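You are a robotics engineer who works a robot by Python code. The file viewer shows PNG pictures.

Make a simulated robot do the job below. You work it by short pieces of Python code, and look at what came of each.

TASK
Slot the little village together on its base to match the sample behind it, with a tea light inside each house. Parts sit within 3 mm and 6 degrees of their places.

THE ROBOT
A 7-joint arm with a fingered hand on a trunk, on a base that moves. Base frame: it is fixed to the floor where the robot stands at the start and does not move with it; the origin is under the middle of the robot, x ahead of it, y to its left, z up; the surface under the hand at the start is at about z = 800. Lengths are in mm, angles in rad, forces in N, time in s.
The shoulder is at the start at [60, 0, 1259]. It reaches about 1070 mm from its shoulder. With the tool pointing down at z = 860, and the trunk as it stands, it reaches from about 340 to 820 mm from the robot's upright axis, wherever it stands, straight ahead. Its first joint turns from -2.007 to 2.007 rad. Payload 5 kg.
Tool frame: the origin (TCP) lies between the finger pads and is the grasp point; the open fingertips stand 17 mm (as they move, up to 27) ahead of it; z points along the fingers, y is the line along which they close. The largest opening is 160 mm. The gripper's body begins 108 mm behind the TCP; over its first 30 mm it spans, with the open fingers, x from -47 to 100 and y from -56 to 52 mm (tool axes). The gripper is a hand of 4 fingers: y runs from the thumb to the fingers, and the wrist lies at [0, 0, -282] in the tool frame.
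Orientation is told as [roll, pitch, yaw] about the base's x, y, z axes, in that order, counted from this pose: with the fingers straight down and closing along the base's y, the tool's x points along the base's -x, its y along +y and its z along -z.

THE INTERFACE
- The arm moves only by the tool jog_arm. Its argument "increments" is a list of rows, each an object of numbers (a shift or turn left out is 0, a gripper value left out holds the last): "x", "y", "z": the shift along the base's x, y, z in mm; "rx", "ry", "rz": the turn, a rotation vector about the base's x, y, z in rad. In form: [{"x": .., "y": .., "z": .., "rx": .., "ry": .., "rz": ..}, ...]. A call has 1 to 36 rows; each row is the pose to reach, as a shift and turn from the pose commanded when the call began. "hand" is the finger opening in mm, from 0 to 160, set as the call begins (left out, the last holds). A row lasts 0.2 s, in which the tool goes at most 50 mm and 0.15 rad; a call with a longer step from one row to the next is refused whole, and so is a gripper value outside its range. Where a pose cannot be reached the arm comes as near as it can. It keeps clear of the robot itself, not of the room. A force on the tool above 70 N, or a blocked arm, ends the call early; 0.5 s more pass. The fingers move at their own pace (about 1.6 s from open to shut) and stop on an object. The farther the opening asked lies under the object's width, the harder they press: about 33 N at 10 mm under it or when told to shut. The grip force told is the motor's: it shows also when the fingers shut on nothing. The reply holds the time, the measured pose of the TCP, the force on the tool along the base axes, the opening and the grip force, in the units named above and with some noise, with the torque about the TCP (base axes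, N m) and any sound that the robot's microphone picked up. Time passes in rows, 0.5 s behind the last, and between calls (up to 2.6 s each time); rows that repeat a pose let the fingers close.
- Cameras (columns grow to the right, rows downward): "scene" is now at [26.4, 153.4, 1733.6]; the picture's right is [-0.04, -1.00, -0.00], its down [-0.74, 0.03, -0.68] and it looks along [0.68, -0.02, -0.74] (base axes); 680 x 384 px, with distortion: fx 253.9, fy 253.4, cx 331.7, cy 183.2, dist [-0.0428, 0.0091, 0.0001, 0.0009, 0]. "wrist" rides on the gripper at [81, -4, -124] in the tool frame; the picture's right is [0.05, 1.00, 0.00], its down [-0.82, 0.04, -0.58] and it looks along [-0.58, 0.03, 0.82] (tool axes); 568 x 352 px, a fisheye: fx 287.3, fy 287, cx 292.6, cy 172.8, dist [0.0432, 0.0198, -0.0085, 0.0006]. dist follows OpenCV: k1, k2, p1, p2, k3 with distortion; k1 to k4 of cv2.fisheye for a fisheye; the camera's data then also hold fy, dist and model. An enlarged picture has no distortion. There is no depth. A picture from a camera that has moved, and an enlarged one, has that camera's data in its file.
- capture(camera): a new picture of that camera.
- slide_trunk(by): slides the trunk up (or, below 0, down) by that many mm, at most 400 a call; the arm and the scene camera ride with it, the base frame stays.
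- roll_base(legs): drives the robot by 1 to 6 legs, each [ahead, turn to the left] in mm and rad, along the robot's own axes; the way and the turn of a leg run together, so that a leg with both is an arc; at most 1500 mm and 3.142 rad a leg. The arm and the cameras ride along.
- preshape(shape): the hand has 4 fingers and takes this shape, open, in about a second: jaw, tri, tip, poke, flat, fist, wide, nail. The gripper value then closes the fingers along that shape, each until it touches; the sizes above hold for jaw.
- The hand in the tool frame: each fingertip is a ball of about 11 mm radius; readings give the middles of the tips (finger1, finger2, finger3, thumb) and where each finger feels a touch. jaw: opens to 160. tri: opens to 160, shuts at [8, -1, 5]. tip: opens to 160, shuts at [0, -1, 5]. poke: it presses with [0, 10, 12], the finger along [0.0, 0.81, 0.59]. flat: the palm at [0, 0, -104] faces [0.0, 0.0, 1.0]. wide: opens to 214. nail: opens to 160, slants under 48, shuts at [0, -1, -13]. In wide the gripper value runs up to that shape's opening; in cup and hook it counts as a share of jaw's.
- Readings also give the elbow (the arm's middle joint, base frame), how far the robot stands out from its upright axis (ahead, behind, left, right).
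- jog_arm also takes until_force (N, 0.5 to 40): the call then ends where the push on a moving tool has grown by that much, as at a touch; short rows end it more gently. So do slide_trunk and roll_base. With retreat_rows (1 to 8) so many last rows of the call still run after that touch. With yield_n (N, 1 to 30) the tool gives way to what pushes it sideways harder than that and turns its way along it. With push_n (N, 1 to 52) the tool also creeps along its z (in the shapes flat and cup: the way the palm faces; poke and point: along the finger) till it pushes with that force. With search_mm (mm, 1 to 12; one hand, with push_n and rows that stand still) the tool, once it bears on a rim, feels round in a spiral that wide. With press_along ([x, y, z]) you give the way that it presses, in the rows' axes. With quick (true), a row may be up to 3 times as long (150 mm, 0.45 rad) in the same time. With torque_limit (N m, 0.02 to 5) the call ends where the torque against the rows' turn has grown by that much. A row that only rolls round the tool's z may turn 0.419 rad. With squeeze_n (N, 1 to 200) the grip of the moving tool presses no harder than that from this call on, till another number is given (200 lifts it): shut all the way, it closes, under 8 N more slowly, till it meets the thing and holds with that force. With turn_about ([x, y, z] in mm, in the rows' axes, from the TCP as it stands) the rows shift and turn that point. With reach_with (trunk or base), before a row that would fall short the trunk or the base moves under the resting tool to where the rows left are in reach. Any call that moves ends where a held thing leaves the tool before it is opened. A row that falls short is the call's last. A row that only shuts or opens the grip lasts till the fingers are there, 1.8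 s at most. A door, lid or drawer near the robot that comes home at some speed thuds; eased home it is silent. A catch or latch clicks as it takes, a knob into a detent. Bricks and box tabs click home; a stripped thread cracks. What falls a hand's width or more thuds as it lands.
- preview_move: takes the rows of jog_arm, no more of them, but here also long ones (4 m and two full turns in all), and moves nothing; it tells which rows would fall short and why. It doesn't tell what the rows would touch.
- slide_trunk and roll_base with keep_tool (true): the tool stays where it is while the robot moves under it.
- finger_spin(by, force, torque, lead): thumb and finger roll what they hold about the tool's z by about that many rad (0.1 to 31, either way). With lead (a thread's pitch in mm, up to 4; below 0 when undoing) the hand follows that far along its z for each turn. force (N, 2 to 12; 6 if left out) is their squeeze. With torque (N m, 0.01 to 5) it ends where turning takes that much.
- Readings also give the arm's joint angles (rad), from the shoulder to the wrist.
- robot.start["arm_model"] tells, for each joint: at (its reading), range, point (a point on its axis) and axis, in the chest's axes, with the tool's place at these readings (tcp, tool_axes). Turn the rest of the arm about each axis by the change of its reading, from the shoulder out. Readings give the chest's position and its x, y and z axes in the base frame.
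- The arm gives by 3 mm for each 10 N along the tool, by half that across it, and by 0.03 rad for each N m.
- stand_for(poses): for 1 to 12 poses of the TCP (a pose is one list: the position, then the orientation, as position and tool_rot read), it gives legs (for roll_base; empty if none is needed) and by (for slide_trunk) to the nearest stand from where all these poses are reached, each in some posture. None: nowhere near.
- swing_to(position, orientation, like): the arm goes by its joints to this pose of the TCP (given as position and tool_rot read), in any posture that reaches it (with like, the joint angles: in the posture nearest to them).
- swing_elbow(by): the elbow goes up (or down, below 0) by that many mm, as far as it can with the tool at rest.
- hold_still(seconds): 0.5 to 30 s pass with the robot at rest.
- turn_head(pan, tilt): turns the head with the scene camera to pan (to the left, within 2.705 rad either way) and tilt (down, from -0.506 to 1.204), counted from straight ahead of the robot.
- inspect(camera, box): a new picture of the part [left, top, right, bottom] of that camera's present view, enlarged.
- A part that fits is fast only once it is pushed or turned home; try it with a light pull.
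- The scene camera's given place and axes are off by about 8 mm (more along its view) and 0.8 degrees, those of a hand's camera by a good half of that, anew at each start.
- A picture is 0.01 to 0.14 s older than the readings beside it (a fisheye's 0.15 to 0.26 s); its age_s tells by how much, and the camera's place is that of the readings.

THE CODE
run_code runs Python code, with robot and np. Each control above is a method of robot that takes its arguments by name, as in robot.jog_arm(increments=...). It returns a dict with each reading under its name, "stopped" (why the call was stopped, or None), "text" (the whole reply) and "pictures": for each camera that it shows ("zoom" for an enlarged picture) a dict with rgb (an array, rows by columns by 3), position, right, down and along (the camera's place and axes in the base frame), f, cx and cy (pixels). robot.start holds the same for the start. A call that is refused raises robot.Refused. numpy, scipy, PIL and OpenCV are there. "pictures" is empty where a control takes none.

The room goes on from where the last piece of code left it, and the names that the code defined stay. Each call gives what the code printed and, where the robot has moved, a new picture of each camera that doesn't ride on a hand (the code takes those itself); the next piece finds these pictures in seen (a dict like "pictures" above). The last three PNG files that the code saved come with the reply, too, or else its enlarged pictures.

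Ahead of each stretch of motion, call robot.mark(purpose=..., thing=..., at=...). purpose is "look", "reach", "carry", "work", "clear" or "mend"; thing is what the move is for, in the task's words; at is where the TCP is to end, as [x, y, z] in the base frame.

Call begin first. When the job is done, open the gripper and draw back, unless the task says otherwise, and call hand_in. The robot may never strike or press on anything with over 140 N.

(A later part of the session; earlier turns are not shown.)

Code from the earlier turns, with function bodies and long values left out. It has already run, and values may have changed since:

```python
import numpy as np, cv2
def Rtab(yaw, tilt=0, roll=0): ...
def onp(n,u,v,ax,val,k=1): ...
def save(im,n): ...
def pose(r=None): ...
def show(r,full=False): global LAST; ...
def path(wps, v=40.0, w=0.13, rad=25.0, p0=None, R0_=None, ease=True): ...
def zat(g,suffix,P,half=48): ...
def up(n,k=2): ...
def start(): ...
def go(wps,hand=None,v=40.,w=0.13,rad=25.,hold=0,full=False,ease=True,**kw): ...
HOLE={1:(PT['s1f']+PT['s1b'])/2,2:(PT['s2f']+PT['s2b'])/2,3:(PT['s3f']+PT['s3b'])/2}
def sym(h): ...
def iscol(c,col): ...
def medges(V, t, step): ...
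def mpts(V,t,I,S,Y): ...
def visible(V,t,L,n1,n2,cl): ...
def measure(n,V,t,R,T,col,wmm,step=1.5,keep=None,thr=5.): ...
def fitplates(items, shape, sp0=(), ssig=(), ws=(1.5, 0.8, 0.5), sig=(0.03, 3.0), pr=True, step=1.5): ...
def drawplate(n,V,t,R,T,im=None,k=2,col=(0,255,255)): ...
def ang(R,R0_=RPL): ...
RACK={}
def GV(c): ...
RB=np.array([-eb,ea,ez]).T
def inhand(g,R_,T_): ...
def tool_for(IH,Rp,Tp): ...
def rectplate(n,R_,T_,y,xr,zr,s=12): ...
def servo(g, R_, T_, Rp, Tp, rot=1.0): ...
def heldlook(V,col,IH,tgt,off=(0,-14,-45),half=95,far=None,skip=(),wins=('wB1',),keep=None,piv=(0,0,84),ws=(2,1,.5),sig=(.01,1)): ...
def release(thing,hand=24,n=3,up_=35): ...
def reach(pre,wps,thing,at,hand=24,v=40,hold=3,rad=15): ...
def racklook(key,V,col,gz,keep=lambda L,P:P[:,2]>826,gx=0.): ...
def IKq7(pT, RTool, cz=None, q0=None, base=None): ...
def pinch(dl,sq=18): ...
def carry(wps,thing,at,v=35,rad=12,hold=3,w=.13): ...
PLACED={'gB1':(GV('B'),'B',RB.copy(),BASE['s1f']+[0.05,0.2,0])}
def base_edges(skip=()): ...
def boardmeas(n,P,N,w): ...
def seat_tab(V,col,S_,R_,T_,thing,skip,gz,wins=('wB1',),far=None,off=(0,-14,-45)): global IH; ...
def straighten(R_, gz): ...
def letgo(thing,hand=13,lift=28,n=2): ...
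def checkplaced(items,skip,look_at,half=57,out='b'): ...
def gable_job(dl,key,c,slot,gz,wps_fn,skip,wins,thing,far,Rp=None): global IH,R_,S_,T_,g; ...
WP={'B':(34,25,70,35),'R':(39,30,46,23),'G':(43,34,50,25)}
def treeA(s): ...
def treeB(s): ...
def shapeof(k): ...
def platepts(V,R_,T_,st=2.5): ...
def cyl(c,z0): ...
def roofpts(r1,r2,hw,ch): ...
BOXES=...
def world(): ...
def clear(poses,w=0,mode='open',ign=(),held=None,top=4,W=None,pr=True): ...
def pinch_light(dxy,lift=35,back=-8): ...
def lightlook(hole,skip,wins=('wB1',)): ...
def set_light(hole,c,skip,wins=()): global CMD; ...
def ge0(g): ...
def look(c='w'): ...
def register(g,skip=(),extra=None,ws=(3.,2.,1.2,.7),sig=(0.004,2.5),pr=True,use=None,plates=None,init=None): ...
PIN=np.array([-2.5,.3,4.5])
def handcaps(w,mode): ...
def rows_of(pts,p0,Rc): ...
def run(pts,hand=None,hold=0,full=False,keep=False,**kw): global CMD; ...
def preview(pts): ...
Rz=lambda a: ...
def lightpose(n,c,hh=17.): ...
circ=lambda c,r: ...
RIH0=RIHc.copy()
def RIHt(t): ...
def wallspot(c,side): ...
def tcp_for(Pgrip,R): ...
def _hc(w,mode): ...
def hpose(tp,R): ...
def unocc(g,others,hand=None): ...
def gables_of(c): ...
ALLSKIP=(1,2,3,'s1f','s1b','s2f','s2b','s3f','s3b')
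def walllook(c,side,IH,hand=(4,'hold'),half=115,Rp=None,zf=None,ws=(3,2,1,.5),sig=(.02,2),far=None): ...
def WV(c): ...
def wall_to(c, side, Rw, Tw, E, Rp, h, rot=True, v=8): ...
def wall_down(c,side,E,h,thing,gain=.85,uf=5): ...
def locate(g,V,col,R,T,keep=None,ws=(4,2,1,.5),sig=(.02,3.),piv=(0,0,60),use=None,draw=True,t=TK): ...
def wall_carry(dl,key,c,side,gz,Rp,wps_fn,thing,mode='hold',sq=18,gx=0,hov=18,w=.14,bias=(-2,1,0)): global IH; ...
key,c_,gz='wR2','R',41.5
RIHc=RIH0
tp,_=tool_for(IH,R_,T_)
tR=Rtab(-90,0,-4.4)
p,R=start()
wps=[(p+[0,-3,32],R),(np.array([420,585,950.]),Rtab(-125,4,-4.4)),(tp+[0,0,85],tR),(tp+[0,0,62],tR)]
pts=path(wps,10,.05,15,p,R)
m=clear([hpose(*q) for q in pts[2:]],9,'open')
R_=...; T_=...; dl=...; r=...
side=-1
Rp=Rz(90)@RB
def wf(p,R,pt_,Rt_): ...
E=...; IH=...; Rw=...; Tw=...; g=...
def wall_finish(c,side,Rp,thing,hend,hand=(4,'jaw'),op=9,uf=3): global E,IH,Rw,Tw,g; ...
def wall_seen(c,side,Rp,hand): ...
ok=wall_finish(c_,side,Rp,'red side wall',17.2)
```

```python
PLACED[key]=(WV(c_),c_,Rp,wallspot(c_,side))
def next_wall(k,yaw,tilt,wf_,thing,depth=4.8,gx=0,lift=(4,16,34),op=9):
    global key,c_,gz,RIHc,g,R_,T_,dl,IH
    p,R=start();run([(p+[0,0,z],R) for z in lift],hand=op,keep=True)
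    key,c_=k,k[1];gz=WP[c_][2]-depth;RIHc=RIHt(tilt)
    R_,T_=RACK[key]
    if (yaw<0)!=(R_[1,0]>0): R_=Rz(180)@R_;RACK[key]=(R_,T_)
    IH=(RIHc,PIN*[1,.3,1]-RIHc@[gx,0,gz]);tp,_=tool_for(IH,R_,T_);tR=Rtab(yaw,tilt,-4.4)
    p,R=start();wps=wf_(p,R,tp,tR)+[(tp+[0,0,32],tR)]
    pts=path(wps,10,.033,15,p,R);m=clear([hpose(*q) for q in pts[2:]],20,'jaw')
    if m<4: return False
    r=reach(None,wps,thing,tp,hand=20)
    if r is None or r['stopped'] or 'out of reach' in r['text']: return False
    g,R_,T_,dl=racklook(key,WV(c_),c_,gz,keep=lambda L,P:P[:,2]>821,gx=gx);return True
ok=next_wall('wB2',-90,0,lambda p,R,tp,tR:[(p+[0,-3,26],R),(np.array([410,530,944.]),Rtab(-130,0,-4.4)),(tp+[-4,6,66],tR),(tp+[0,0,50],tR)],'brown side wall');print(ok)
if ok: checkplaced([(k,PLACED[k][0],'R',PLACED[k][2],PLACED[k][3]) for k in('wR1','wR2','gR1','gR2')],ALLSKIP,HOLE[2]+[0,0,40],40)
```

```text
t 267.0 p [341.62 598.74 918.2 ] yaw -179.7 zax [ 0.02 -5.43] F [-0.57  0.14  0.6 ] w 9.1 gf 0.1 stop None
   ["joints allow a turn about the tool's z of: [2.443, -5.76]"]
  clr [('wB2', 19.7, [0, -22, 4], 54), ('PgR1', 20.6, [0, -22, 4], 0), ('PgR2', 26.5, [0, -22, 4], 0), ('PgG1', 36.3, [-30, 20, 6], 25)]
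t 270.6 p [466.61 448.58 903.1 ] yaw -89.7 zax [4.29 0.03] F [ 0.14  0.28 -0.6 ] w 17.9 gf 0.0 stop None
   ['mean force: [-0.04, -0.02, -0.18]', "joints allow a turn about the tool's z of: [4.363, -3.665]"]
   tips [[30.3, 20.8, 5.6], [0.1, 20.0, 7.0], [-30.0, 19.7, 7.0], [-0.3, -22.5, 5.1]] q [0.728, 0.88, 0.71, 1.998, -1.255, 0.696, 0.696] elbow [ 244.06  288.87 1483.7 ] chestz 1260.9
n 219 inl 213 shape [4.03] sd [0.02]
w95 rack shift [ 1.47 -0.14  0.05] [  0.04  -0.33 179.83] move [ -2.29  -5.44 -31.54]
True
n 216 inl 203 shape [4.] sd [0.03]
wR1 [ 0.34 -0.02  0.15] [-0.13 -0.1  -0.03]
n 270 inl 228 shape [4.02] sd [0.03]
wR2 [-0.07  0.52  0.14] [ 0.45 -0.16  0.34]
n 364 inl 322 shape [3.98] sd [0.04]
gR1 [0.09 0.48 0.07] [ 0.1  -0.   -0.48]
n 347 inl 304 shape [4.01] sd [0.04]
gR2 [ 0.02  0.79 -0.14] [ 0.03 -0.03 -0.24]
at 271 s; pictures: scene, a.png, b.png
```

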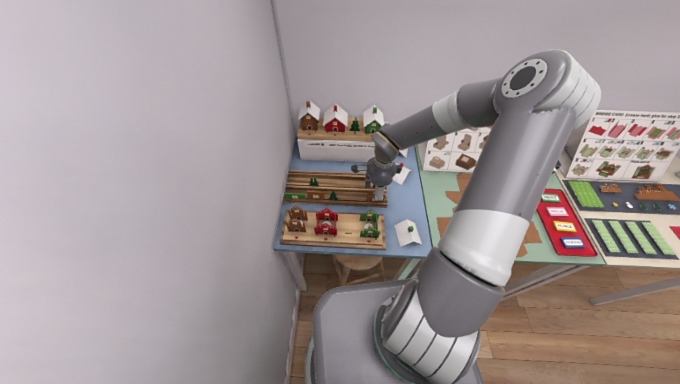

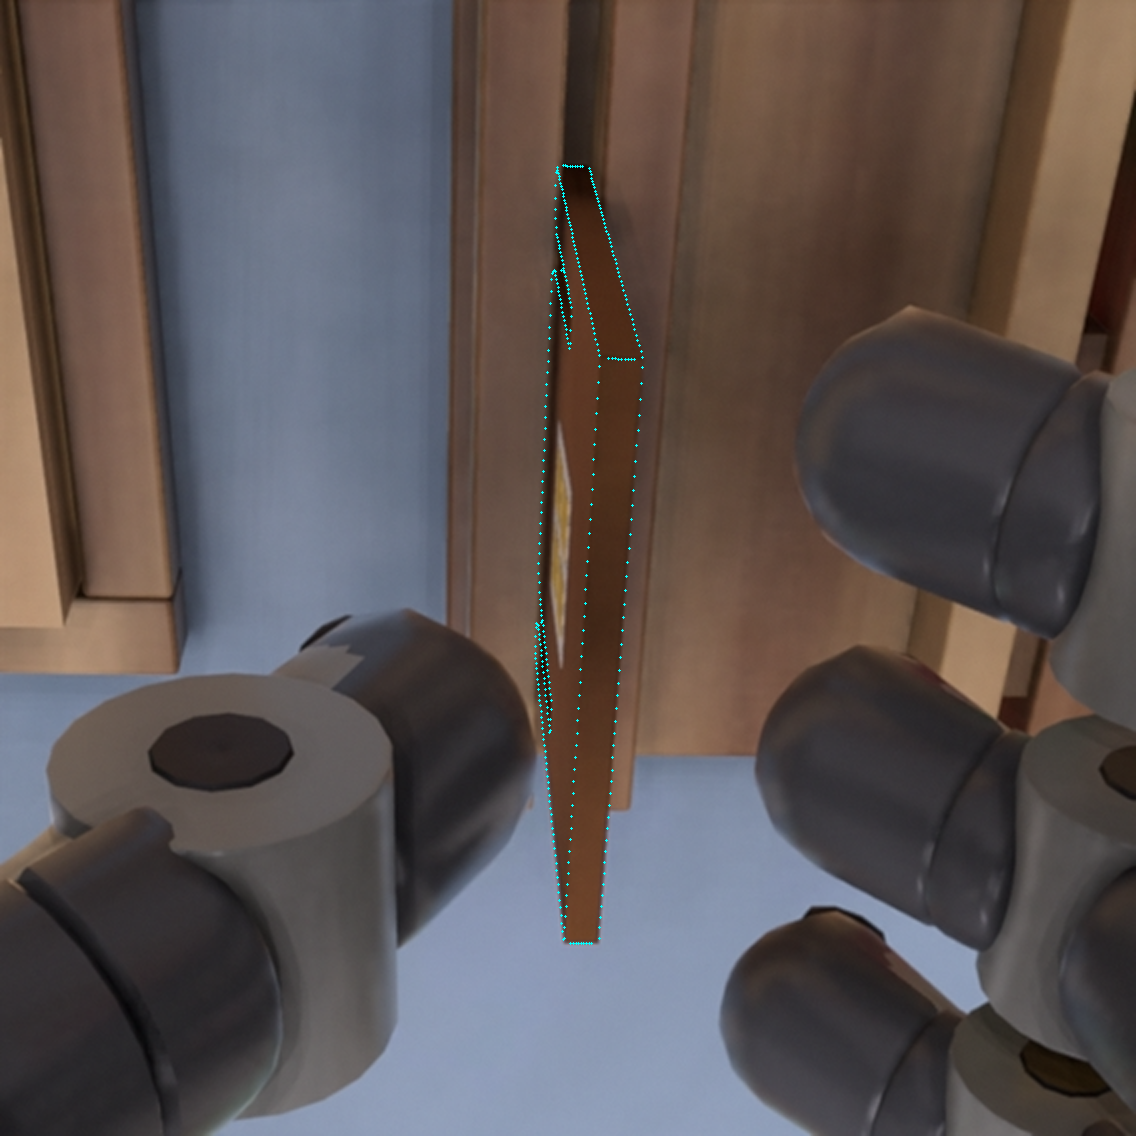

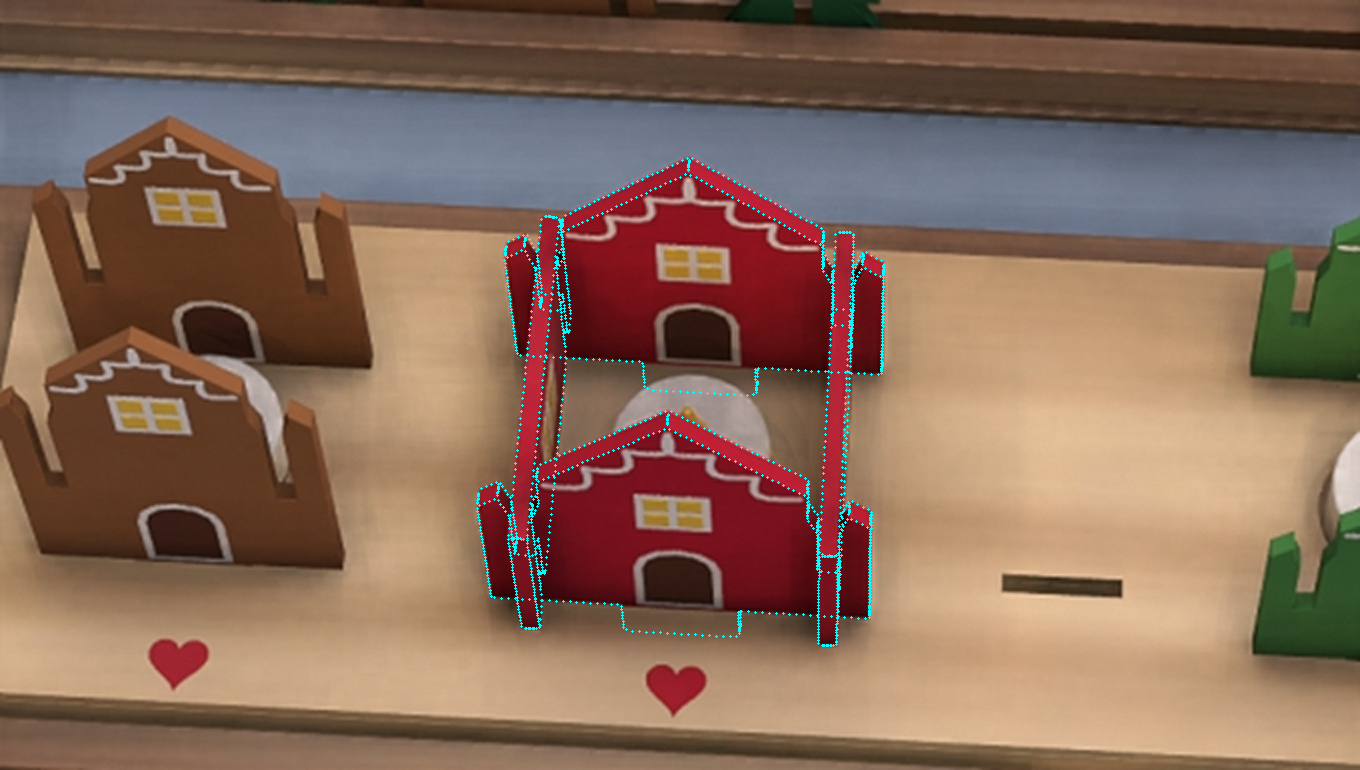

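```python
side=-1;Rp=Rz(90)@RB
def wf(p,R,pt_,Rt_): return [(p+[0,0,44],R),(p+[-3,10,85],R),(np.array([425,590,998.]),Rtab(-135,0,-4.4)),(pt_+[8,-8,26],Rtab(-175,0,-4.4)),(pt_+[0,0,12],Rt_)]
ok=wall_carry(dl+[-.5,0,0],key,c_,side,gz,Rp,wf,'brown side wall',mode='jaw',bias=(-3,-1,0));print(ok)
if ok: g,Rw,Tw,E=walllook(c_,side,IH,hand=(4,'jaw'),Rp=Rp,ws=(4,2,1,.5),sig=(.03,2));IH=inhand(g,Rw,Tw);print('grip',IH[0].T@(PIN-IH[1]))
```

```text
clr [('PgB2', 6.4, 'held', 55), ('PgB1', 6.7, 'held', 55), ('rail1', 16.7, 'held', 0), ('PgR2', 22.3, 'held', 38)]
first rows [(np.float64(22.3), np.float64(0.0)), (np.float64(56.8), np.float64(0.0)), (np.float64(85.2), np.float64(1.4))] 15
t 272.7 p [461.37 441.53 871.2 ] yaw -89.7 zax [ 4.46 -0.04] F [-0.07 -0.35  0.4 ] w 17.9 gf 0.1 stop None
   ["joints allow a turn about the tool's z of: [4.363, -3.665]"]
t 274.2 p [461.72 441.6  871.  ] yaw -89.8 zax [4.35 0.02] F [ 0.36 -0.21 -0.1 ] w 0.0 gf 17.4 stop None
   ['mean force: [-0.01, -0.26, 0.07]', 'touch: [[30.2, 2.5, 5.9], [-0.4, 1.4, 6.3], [-30.4, 1.5, 5.4], [-1.0, -2.2, 4.9]]', "joints allow a turn about the tool's z of: [4.363, -3.665]"]
['touch: [[30.2, 2.5, 5.9], [-0.4, 1.4, 6.3], [-30.4, 1.5, 5.4], [-1.0, -2.2, 4.9]]']
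t 278.0 p [339.48 714.83 976.2 ] yaw 179.9 zax [-0.35 -4.35] F [ 0.44 -1.27 -0.2 ] w 0.0 gf 17.9 stop None
   ['mean force: [0.24, -0.1, -0.4]', 'touch: [[30.4, 2.8, 5.1], [0.4, 1.9, 6.0], [-29.7, 1.2, 5.7], [0.1, -1.8, 4.4]]', "joints allow a turn about the tool's z of: [2.443, -5.76]"]
   tips [[30.0, 11.0, 5.7], [0.4, 9.6, 6.4], [-30.4, 9.1, 7.3], [-0.3, -11.0, 3.4]] q [0.037, 0.672, 0.654, 2.014, -0.911, 0.869, 2.571] elbow [ 222.54  493.68 1546.3 ] chestz 1261.9
True
w97 n 318 inl 318 pl 243 hearts 0 rot [-0.12  0.   -0.04] tr [3.51 0.47 0.43] sd [0.15 0.12 0.08] [0.72 0.83 0.28]
n 349 inl 329 shape [4.01] sd [0.02]
n 271 inl 245 shape [3.93] sd [0.04]
   gB1 [ 0.11 -0.18 -0.09] [-0.1  -0.06 -0.18] e(a,b,bfoot,h) [ 1.15 -1.23 -0.75 86.7 ]
n 579 inl 545 shape [3.93] sd [0.02]
   gB2 [ 0.02 -0.12  0.21] [ 0.05 -0.07 -0.23] e(a,b,bfoot,h) [ 1.35 -1.83 -1.43 86.7 ]
wall [ 1.26 -1.26 86.78] [ 0.69 -0.27 -1.43]
grip [-1.63 -0.65 64.74]
at 278 s; pictures: scene, a.png, b.png
```

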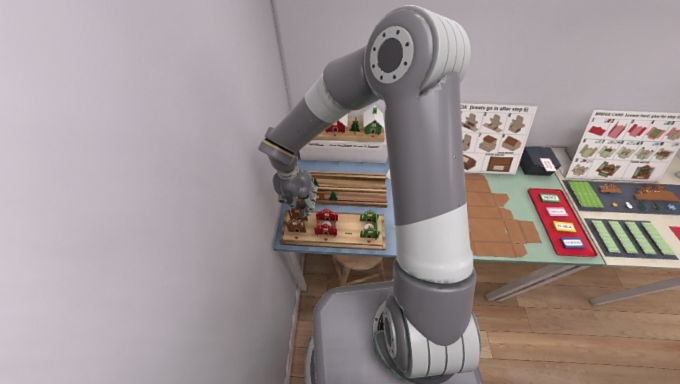

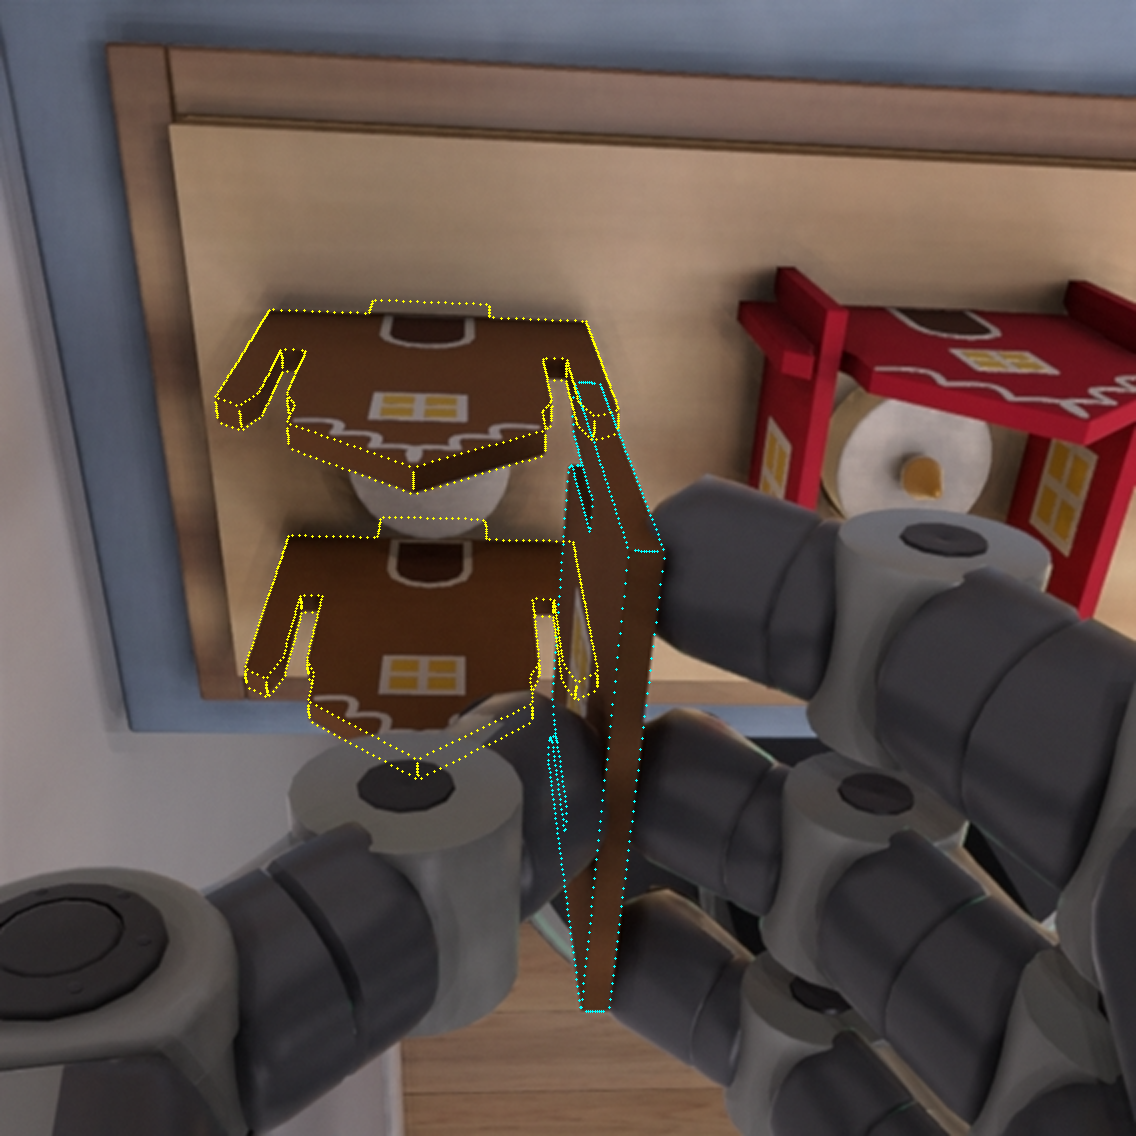

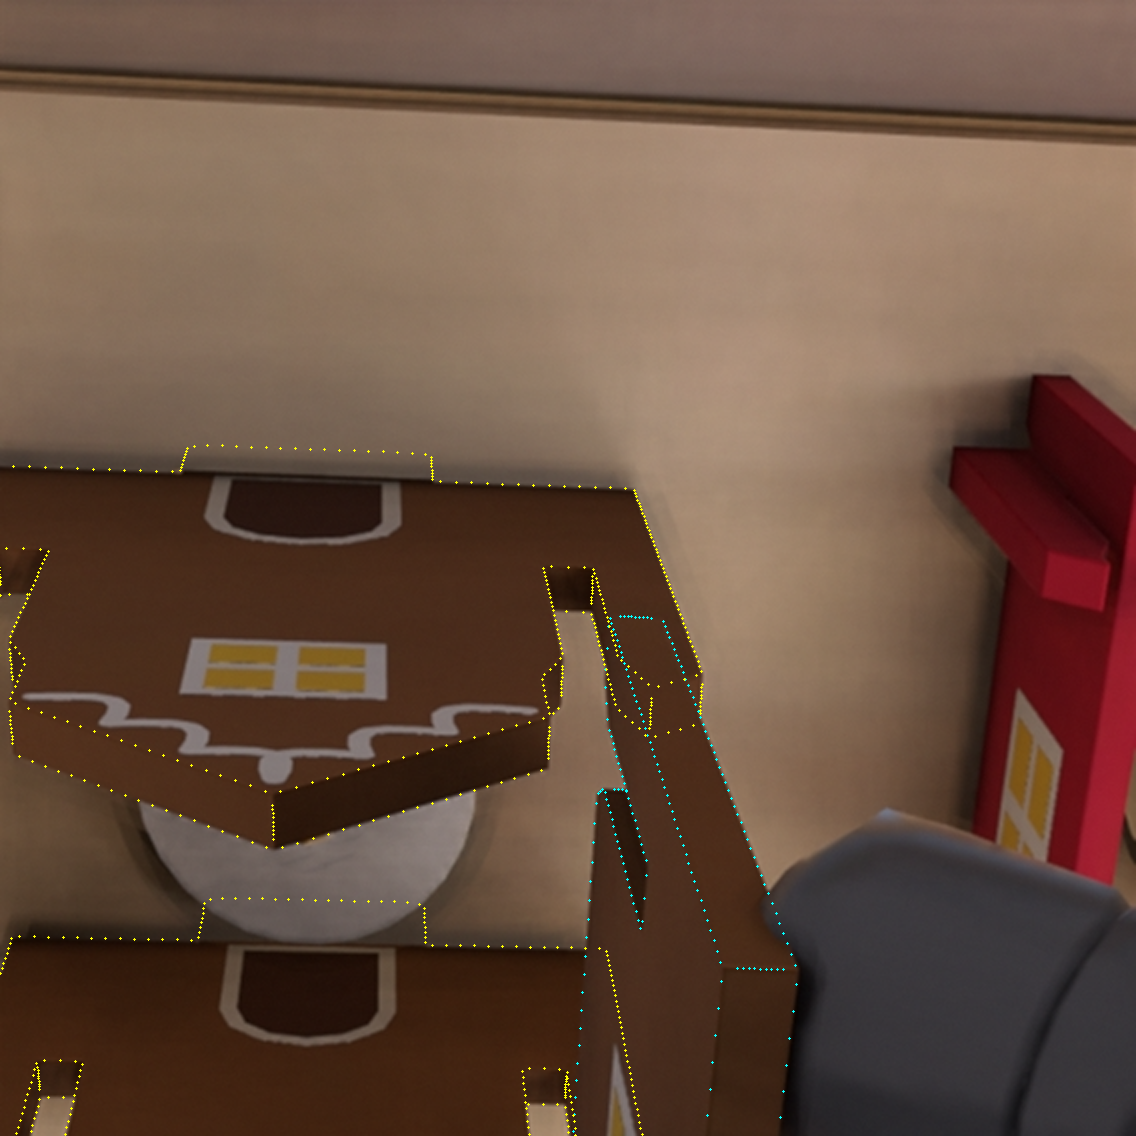

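```python
n=g+'_a';print('floor line',onp(n,402,1100,2,0,2),onp(n,365,1100,2,80,2),'table edge',onp(n,130,728,2,799.8,2),onp(n,8,80,2,799.8,2))
gF=g;save(up(g),'c')
ok=wall_finish(c_,side,Rp,'brown side wall',19.5);print(ok)
```

```text
floor line [-738.3  824.     0. ] [-652.62  861.36   80.  ] table edge [255.06 828.12 799.8 ] [406.82 827.59 799.8 ]
t 279.9 p [339.95 717.6  932.5 ] yaw -178.7 zax [-0.75 -5.  ] F [-0.28  0.14  0.  ] w 0.0 gf 17.7 stop None
   ['mean force: [0.14, 0.04, 0.26]', 'touch: [[31.2, 3.4, 4.6], [-0.6, 1.8, 6.5], [-29.3, 1.7, 5.9], [0.2, -2.3, 5.2]]', "joints allow a turn about the tool's z of: [2.443, -5.76]"]
w98 n 255 inl 255 pl 192 hearts 0 rot [-0.01 -0.11 -0.  ] tr [ 4.69  0.55 -0.03] sd [0.17 0.16 0.1 ] [0.77 0.74 0.38]
n 384 inl 366 shape [4.03] sd [0.01]
n 118 inl 113 shape [3.96] sd [0.05]
   gB1 [ 0.14 -0.29 -0.21] [ 0.   -0.22 -0.25] e(a,b,bfoot,h) [ 0.62  0.16  0.12 43.88]
n 434 inl 405 shape [3.95] sd [0.02]
   gB2 [-0.03  0.19  0.03] [ 0.08 -0.18 -0.27] e(a,b,bfoot,h) [ 0.88  0.31  0.23 43.65]
wall [ 0.64  0.06 43.67] [-0.07  0.04 -0.  ]
t 282.3 p [338.12 717.16 910.5 ] yaw -178.7 zax [-0.75 -5.  ] F [-0.07  0.07 -0.2 ] w 0.0 gf 18.7 stop None
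   ['touch: [[31.2, 1.8, 5.2], [-0.1, 2.1, 5.9], [-29.8, 1.8, 6.1], [0.2, -2.5, 5.0]]', "joints allow a turn about the tool's z of: [2.269, -5.76]"]
w99 n 221 inl 221 pl 210 hearts 0 rot [ 0.01 -0.1   0.06] tr [ 4.45  0.25 -0.53] sd [0.16 0.17 0.1 ] [0.73 0.64 0.35]
n 346 inl 336 shape [4.02] sd [0.01]
n 113 inl 108 shape [3.97] sd [0.05]
   gB1 [-0.12 -0.71 -0.16] [ 0.12 -1.43 -0.19] e(a,b,bfoot,h) [-0.16 -0.33 -0.3  19.66]
n 412 inl 390 shape [3.97] sd [0.02]
   gB2 [-0.12 -0.17  0.22] [ 0.14 -1.27 -0.24] e(a,b,bfoot,h) [-0.13 -0.31 -0.29 19.21]
wall [-1.11 -0.85 19.41] [0.14 0.08 0.  ]
[ 0.05 -0.23 -0.04]
t 283.7 p [338.04 717.23 910.6 ] yaw -178.7 zax [-0.75 -5.  ] F [0.99 0.01 0.5 ] w 8.5 gf 0.1 stop None
   ['mean force: [-0.02, -0.14, -0.16]', "joints allow a turn about the tool's z of: [2.269, -5.76]"]
w100 n 220 inl 220 pl 377 hearts 0 rot [-0.16 -0.05  0.1 ] tr [ 5.42  1.23 -0.45] sd [0.13 0.1  0.07] [0.42 0.56 0.28]
n 183 inl 165 shape [3.95] sd [0.03]
rests [-0.19 -0.54 -0.13] [-0.16  0.16  0.37]
True
at 284 s; pictures: scene, c.png, b.png, a.png
```

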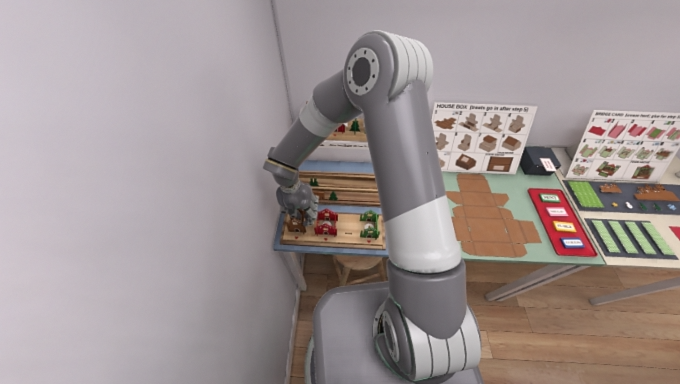

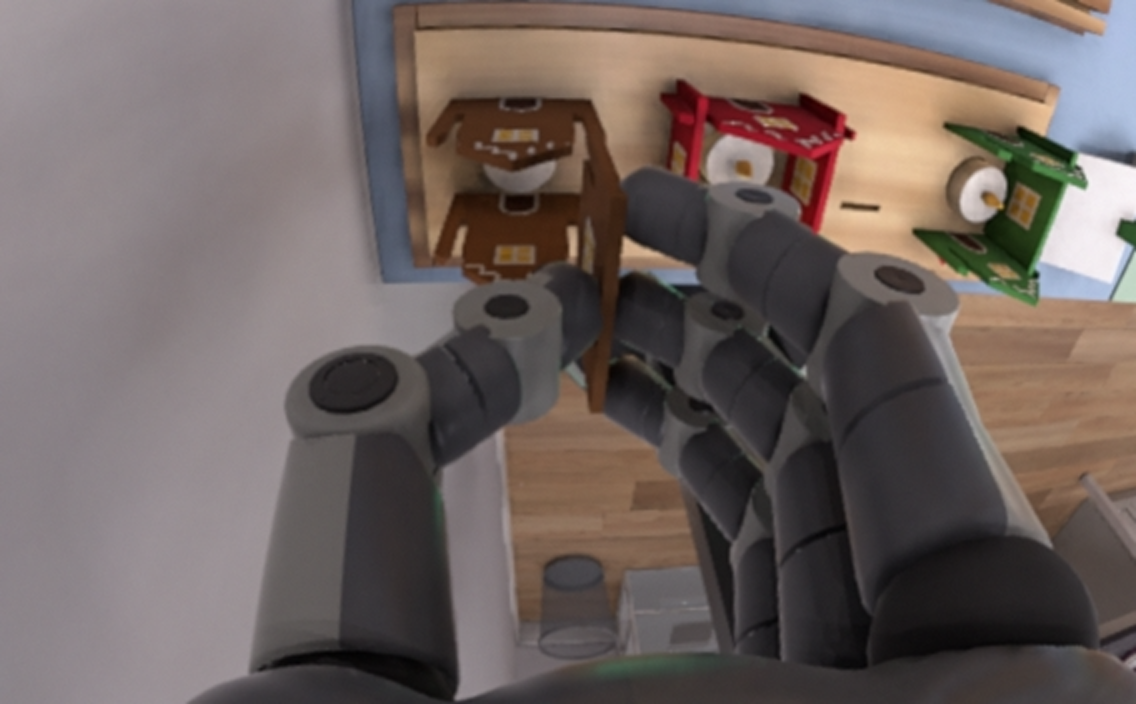

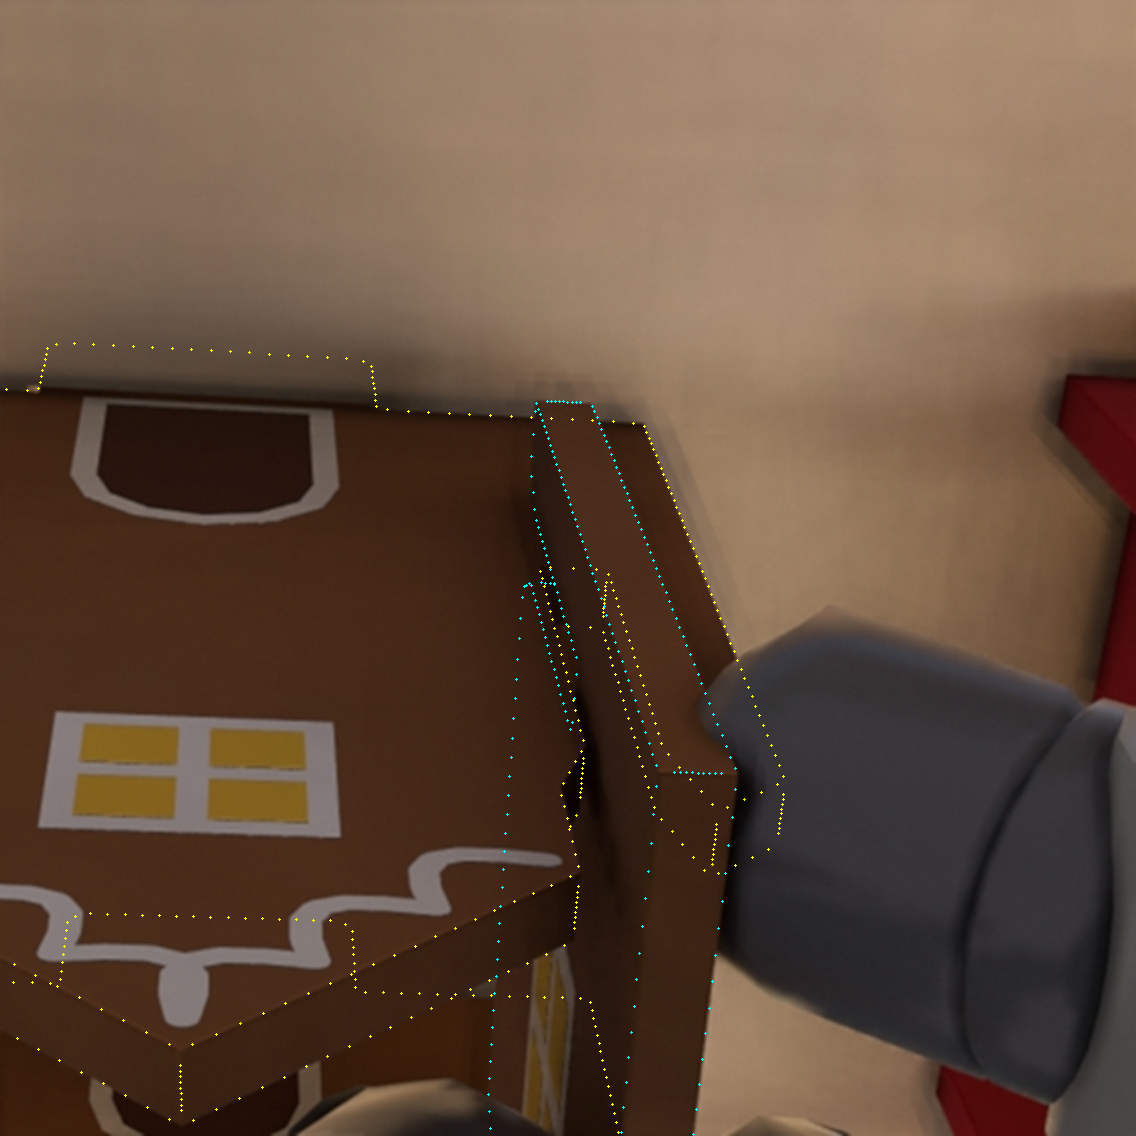

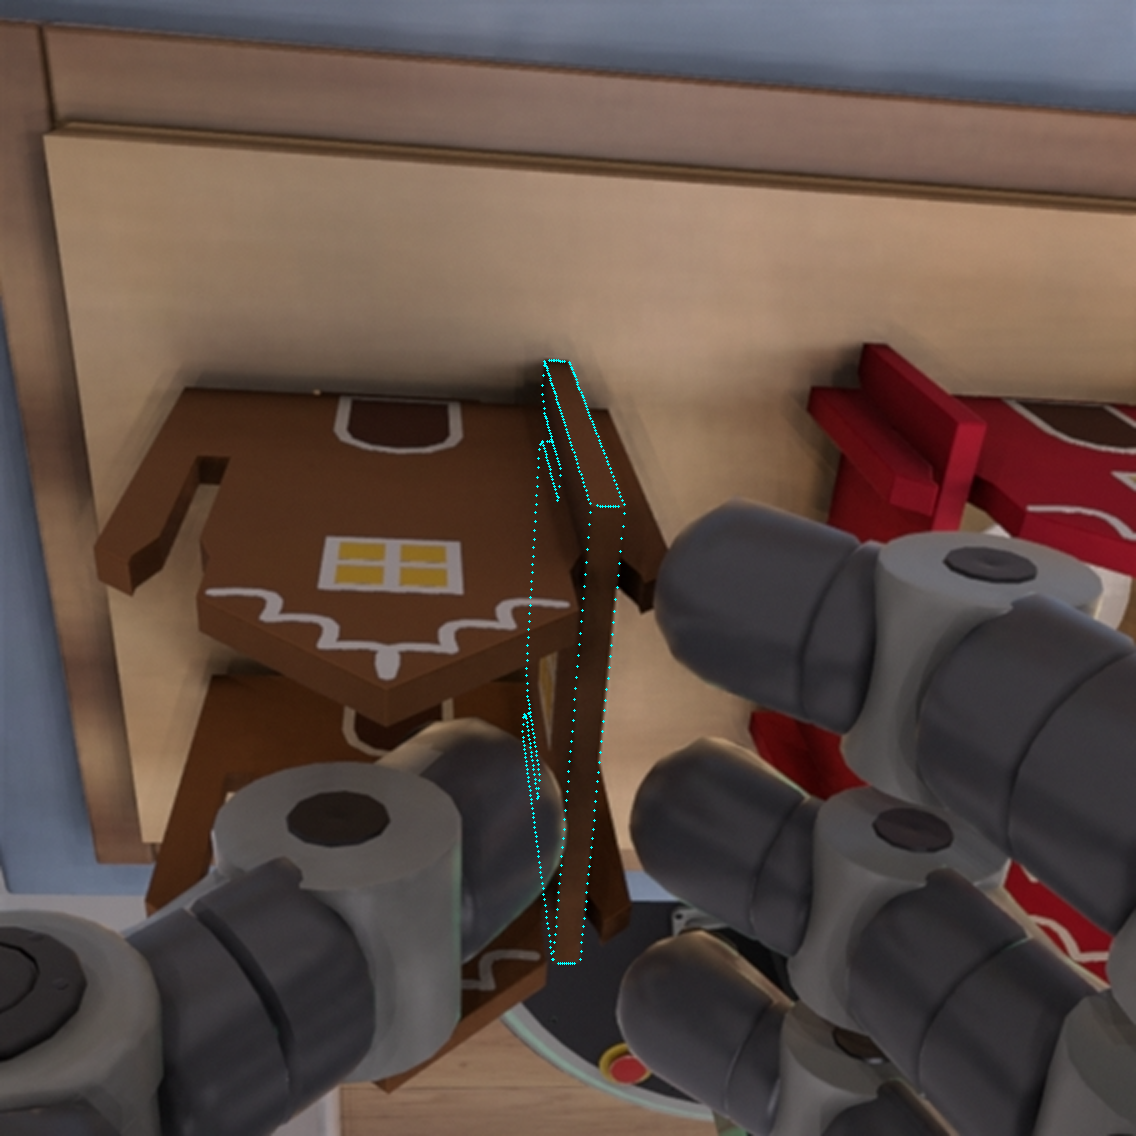

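```python
PLACED[key]=(WV(c_),c_,Rp,wallspot(c_,side))
ok=next_wall('wB1',-90,0,lambda p,R,tp,tR:[(p+[0,-3,18],R),(np.array([410,692,958.]),Rtab(-130,0,-4.4)),(tp+[-4,0,66],tR),(tp+[0,0,50],tR)],'brown side wall');print(ok)
if ok: checkplaced([(k,PLACED[k][0],'B',PLACED[k][2],PLACED[k][3]) for k in('wB2','gB1','gB2')],ALLSKIP,HOLE[1]+[0,0,50],40)
```

```text
t 284.8 p [338.48 715.82 943.3 ] yaw -178.7 zax [-0.75 -5.  ] F [ 0.   0.  -0.3] w 8.4 gf 0.0 stop None
   ["joints allow a turn about the tool's z of: [2.443, -5.76]"]
  clr [('PgB1', 18.6, [0, -22, 4], 0), ('wB1', 19.7, [0, -22, 4], 53), ('PgB2', 22.1, [0, -22, 4], 10), ('wall', 26.0, [0, 0, -310], 0)]
t 288.2 p [464.12 685.59 906.4 ] yaw -90.1 zax [4.35 0.22] F [0.71 0.15 0.6 ] w 21.0 gf 0.1 stop None
   ['mean force: [0.27, -0.31, -0.22]', "joints allow a turn about the tool's z of: [3.84, -4.014]"]
   tips [[30.1, 20.0, 6.0], [0.0, 19.7, 6.0], [-30.2, 21.8, 5.6], [0.1, -22.9, 3.4]] q [0.243, 0.967, 0.724, 1.803, -1.25, 0.836, 1.014] elbow [ 296.22  437.4  1454.9 ] chestz 1260.9
n 228 inl 209 shape [4.04] sd [0.02]
w101 rack shift [ 0.18 -0.79 -1.25] [  0.09  -0.31 179.69] move [ -0.36  -1.47 -32.87]
True
n 241 inl 231 shape [4.01] sd [0.03]
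wB2 [ 0.21 -0.29 -0.24] [ 0.1  -0.19  0.37]
n 383 inl 353 shape [4.04] sd [0.04]
gB1 [-0.07 -0.52 -0.21] [-0.05 -0.14 -0.05]
n 357 inl 328 shape [4.03] sd [0.04]
gB2 [-0.03 -0.03 -0.22] [-0.01 -0.09 -0.04]
at 288 s; pictures: scene, a.png, b.png
```

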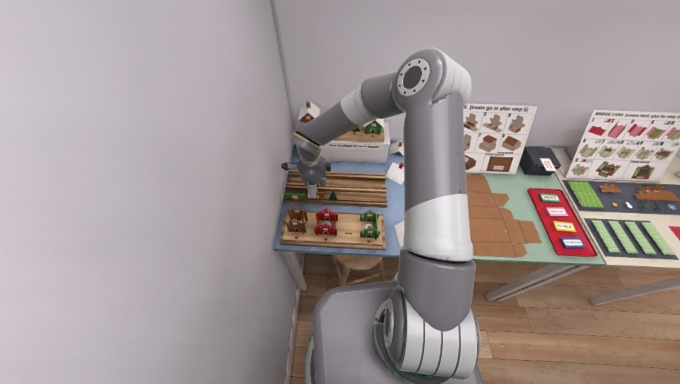

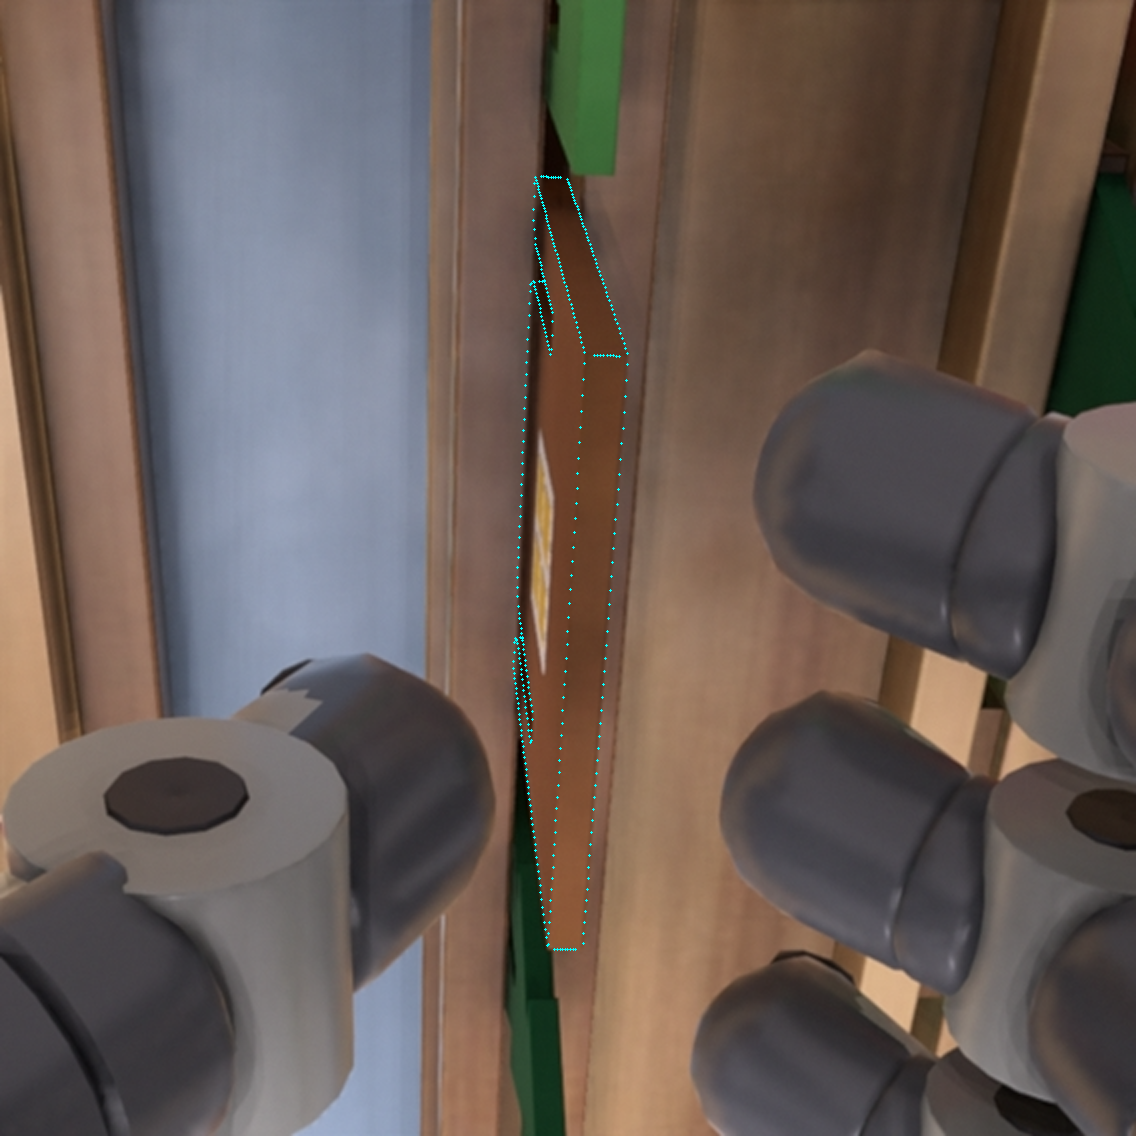

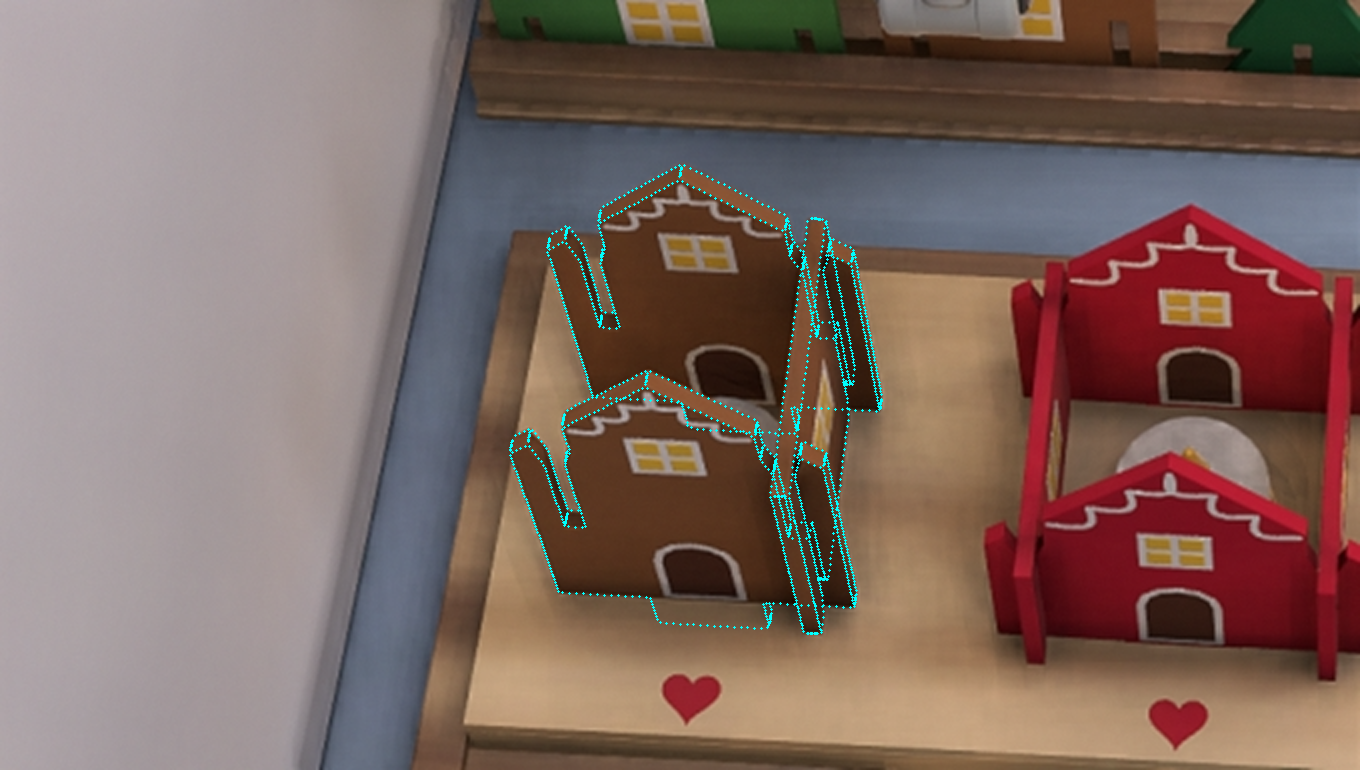

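```python
BOXES['wall']=([-500,828.5,0],[1000,900,2500])
side=1;Rp=Rz(-90)@RB
def wf(p,R,pt_,Rt_): return [(p+[0,0,44],R),(p+[-2,0,85],R),(np.array([440,722,992.]),Rtab(-25,0,-4.4)),(np.array([410,755,1000.]),Rt_),(pt_+[10,-3,20],Rt_),(pt_+[0,-.5,10],Rt_)]
ok=wall_carry(dl+[-.3,0,0],key,c_,side,gz,Rp,wf,'brown side wall',mode='jaw',bias=(0,-1,0),hov=20);print(ok)
if ok: g,Rw,Tw,E=walllook(c_,side,IH,hand=(4,'jaw'),Rp=Rp,ws=(4,2,1,.5),sig=(.03,2));IH=inhand(g,Rw,Tw);print('grip',IH[0].T@(PIN-IH[1]))
```

```text
clr [('wall', 5.5, [30, 47, -50], 63), ('PgB1', 7.0, 'held', 63), ('PgB2', 7.0, 'held', 63), ('wG1', 12.4, 'held', 2)]
first rows [(np.float64(23.0), np.float64(0.0)), (np.float64(57.2), np.float64(0.0)), (np.float64(85.3), np.float64(1.7))] 17
t 290.2 p [464.7  683.89 872.  ] yaw -90.1 zax [4.35 0.22] F [-0.22  0.92  0.2 ] w 21.0 gf 0.0 stop None
   ["joints allow a turn about the tool's z of: [3.84, -4.014]"]
t 291.7 p [464.84 683.89 872.  ] yaw -90.1 zax [4.47 0.28] F [ 0.92 -0.06  0.1 ] w 0.6 gf 17.9 stop None
   ['mean force: [0.06, -0.1, 0.3]', 'touch: [[30.4, 1.0, 6.7], [0.0, 0.4, 4.3], [-29.2, -0.1, 5.6], [0.1, -3.2, 3.8]]', "joints allow a turn about the tool's z of: [3.84, -4.014]"]
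['touch: [[30.4, 1.0, 6.7], [0.0, 0.4, 4.3], [-29.2, -0.1, 5.6], [0.1, -3.2, 3.8]]']
t 295.8 p [340.43 768.16 978.2 ] yaw -0.2 zax [0.65 4.52] F [-0.77 -0.36 -0.6 ] w 0.0 gf 18.0 stop None
   ['mean force: [0.15, 0.1, -0.54]', 'touch: [[29.9, 0.1, 6.4], [-0.1, -0.1, 5.3], [-30.0, 0.6, 5.0], [0.3, -4.2, 4.7]]', "joints allow a turn about the tool's z of: [5.585, -2.618]"]
   tips [[30.1, 8.3, 6.8], [-0.2, 8.9, 5.4], [-29.6, 8.5, 5.9], [-0.8, -13.3, 4.5]] q [0.298, 0.901, 1.047, 2.009, -1.304, 0.96, -0.319] elbow [ 278.48  428.62 1487.4 ] chestz 1261.8
True
w103 n 264 inl 264 pl 244 hearts 3 rot [-0.1  -0.26  0.12] tr [-1.09  1.38 -0.48] sd [0.13 0.12 0.07] [0.69 0.7  0.24]
n 415 inl 345 shape [3.87] sd [0.02]
n 542 inl 510 shape [3.97] sd [0.02]
   gB1 [-0.13 -0.03 -0.16] [-0.14 -0.06 -0.19] e(a,b,bfoot,h) [ 1.04 -0.29 -0.61 87.1 ]
n 123 inl 109 shape [3.98] sd [0.05]
   gB2 [ 0.21  0.01 -0.41] [-0.08 -0.3  -0.06] e(a,b,bfoot,h) [ 0.97  0.01 -0.34 88.83]
wall [ 0.86 -0.73 87.64] [-0.64 -1.73  0.24]
grip [-0.16 -1.97 65.04]
at 296 s; pictures: scene, a.png, b.png
```

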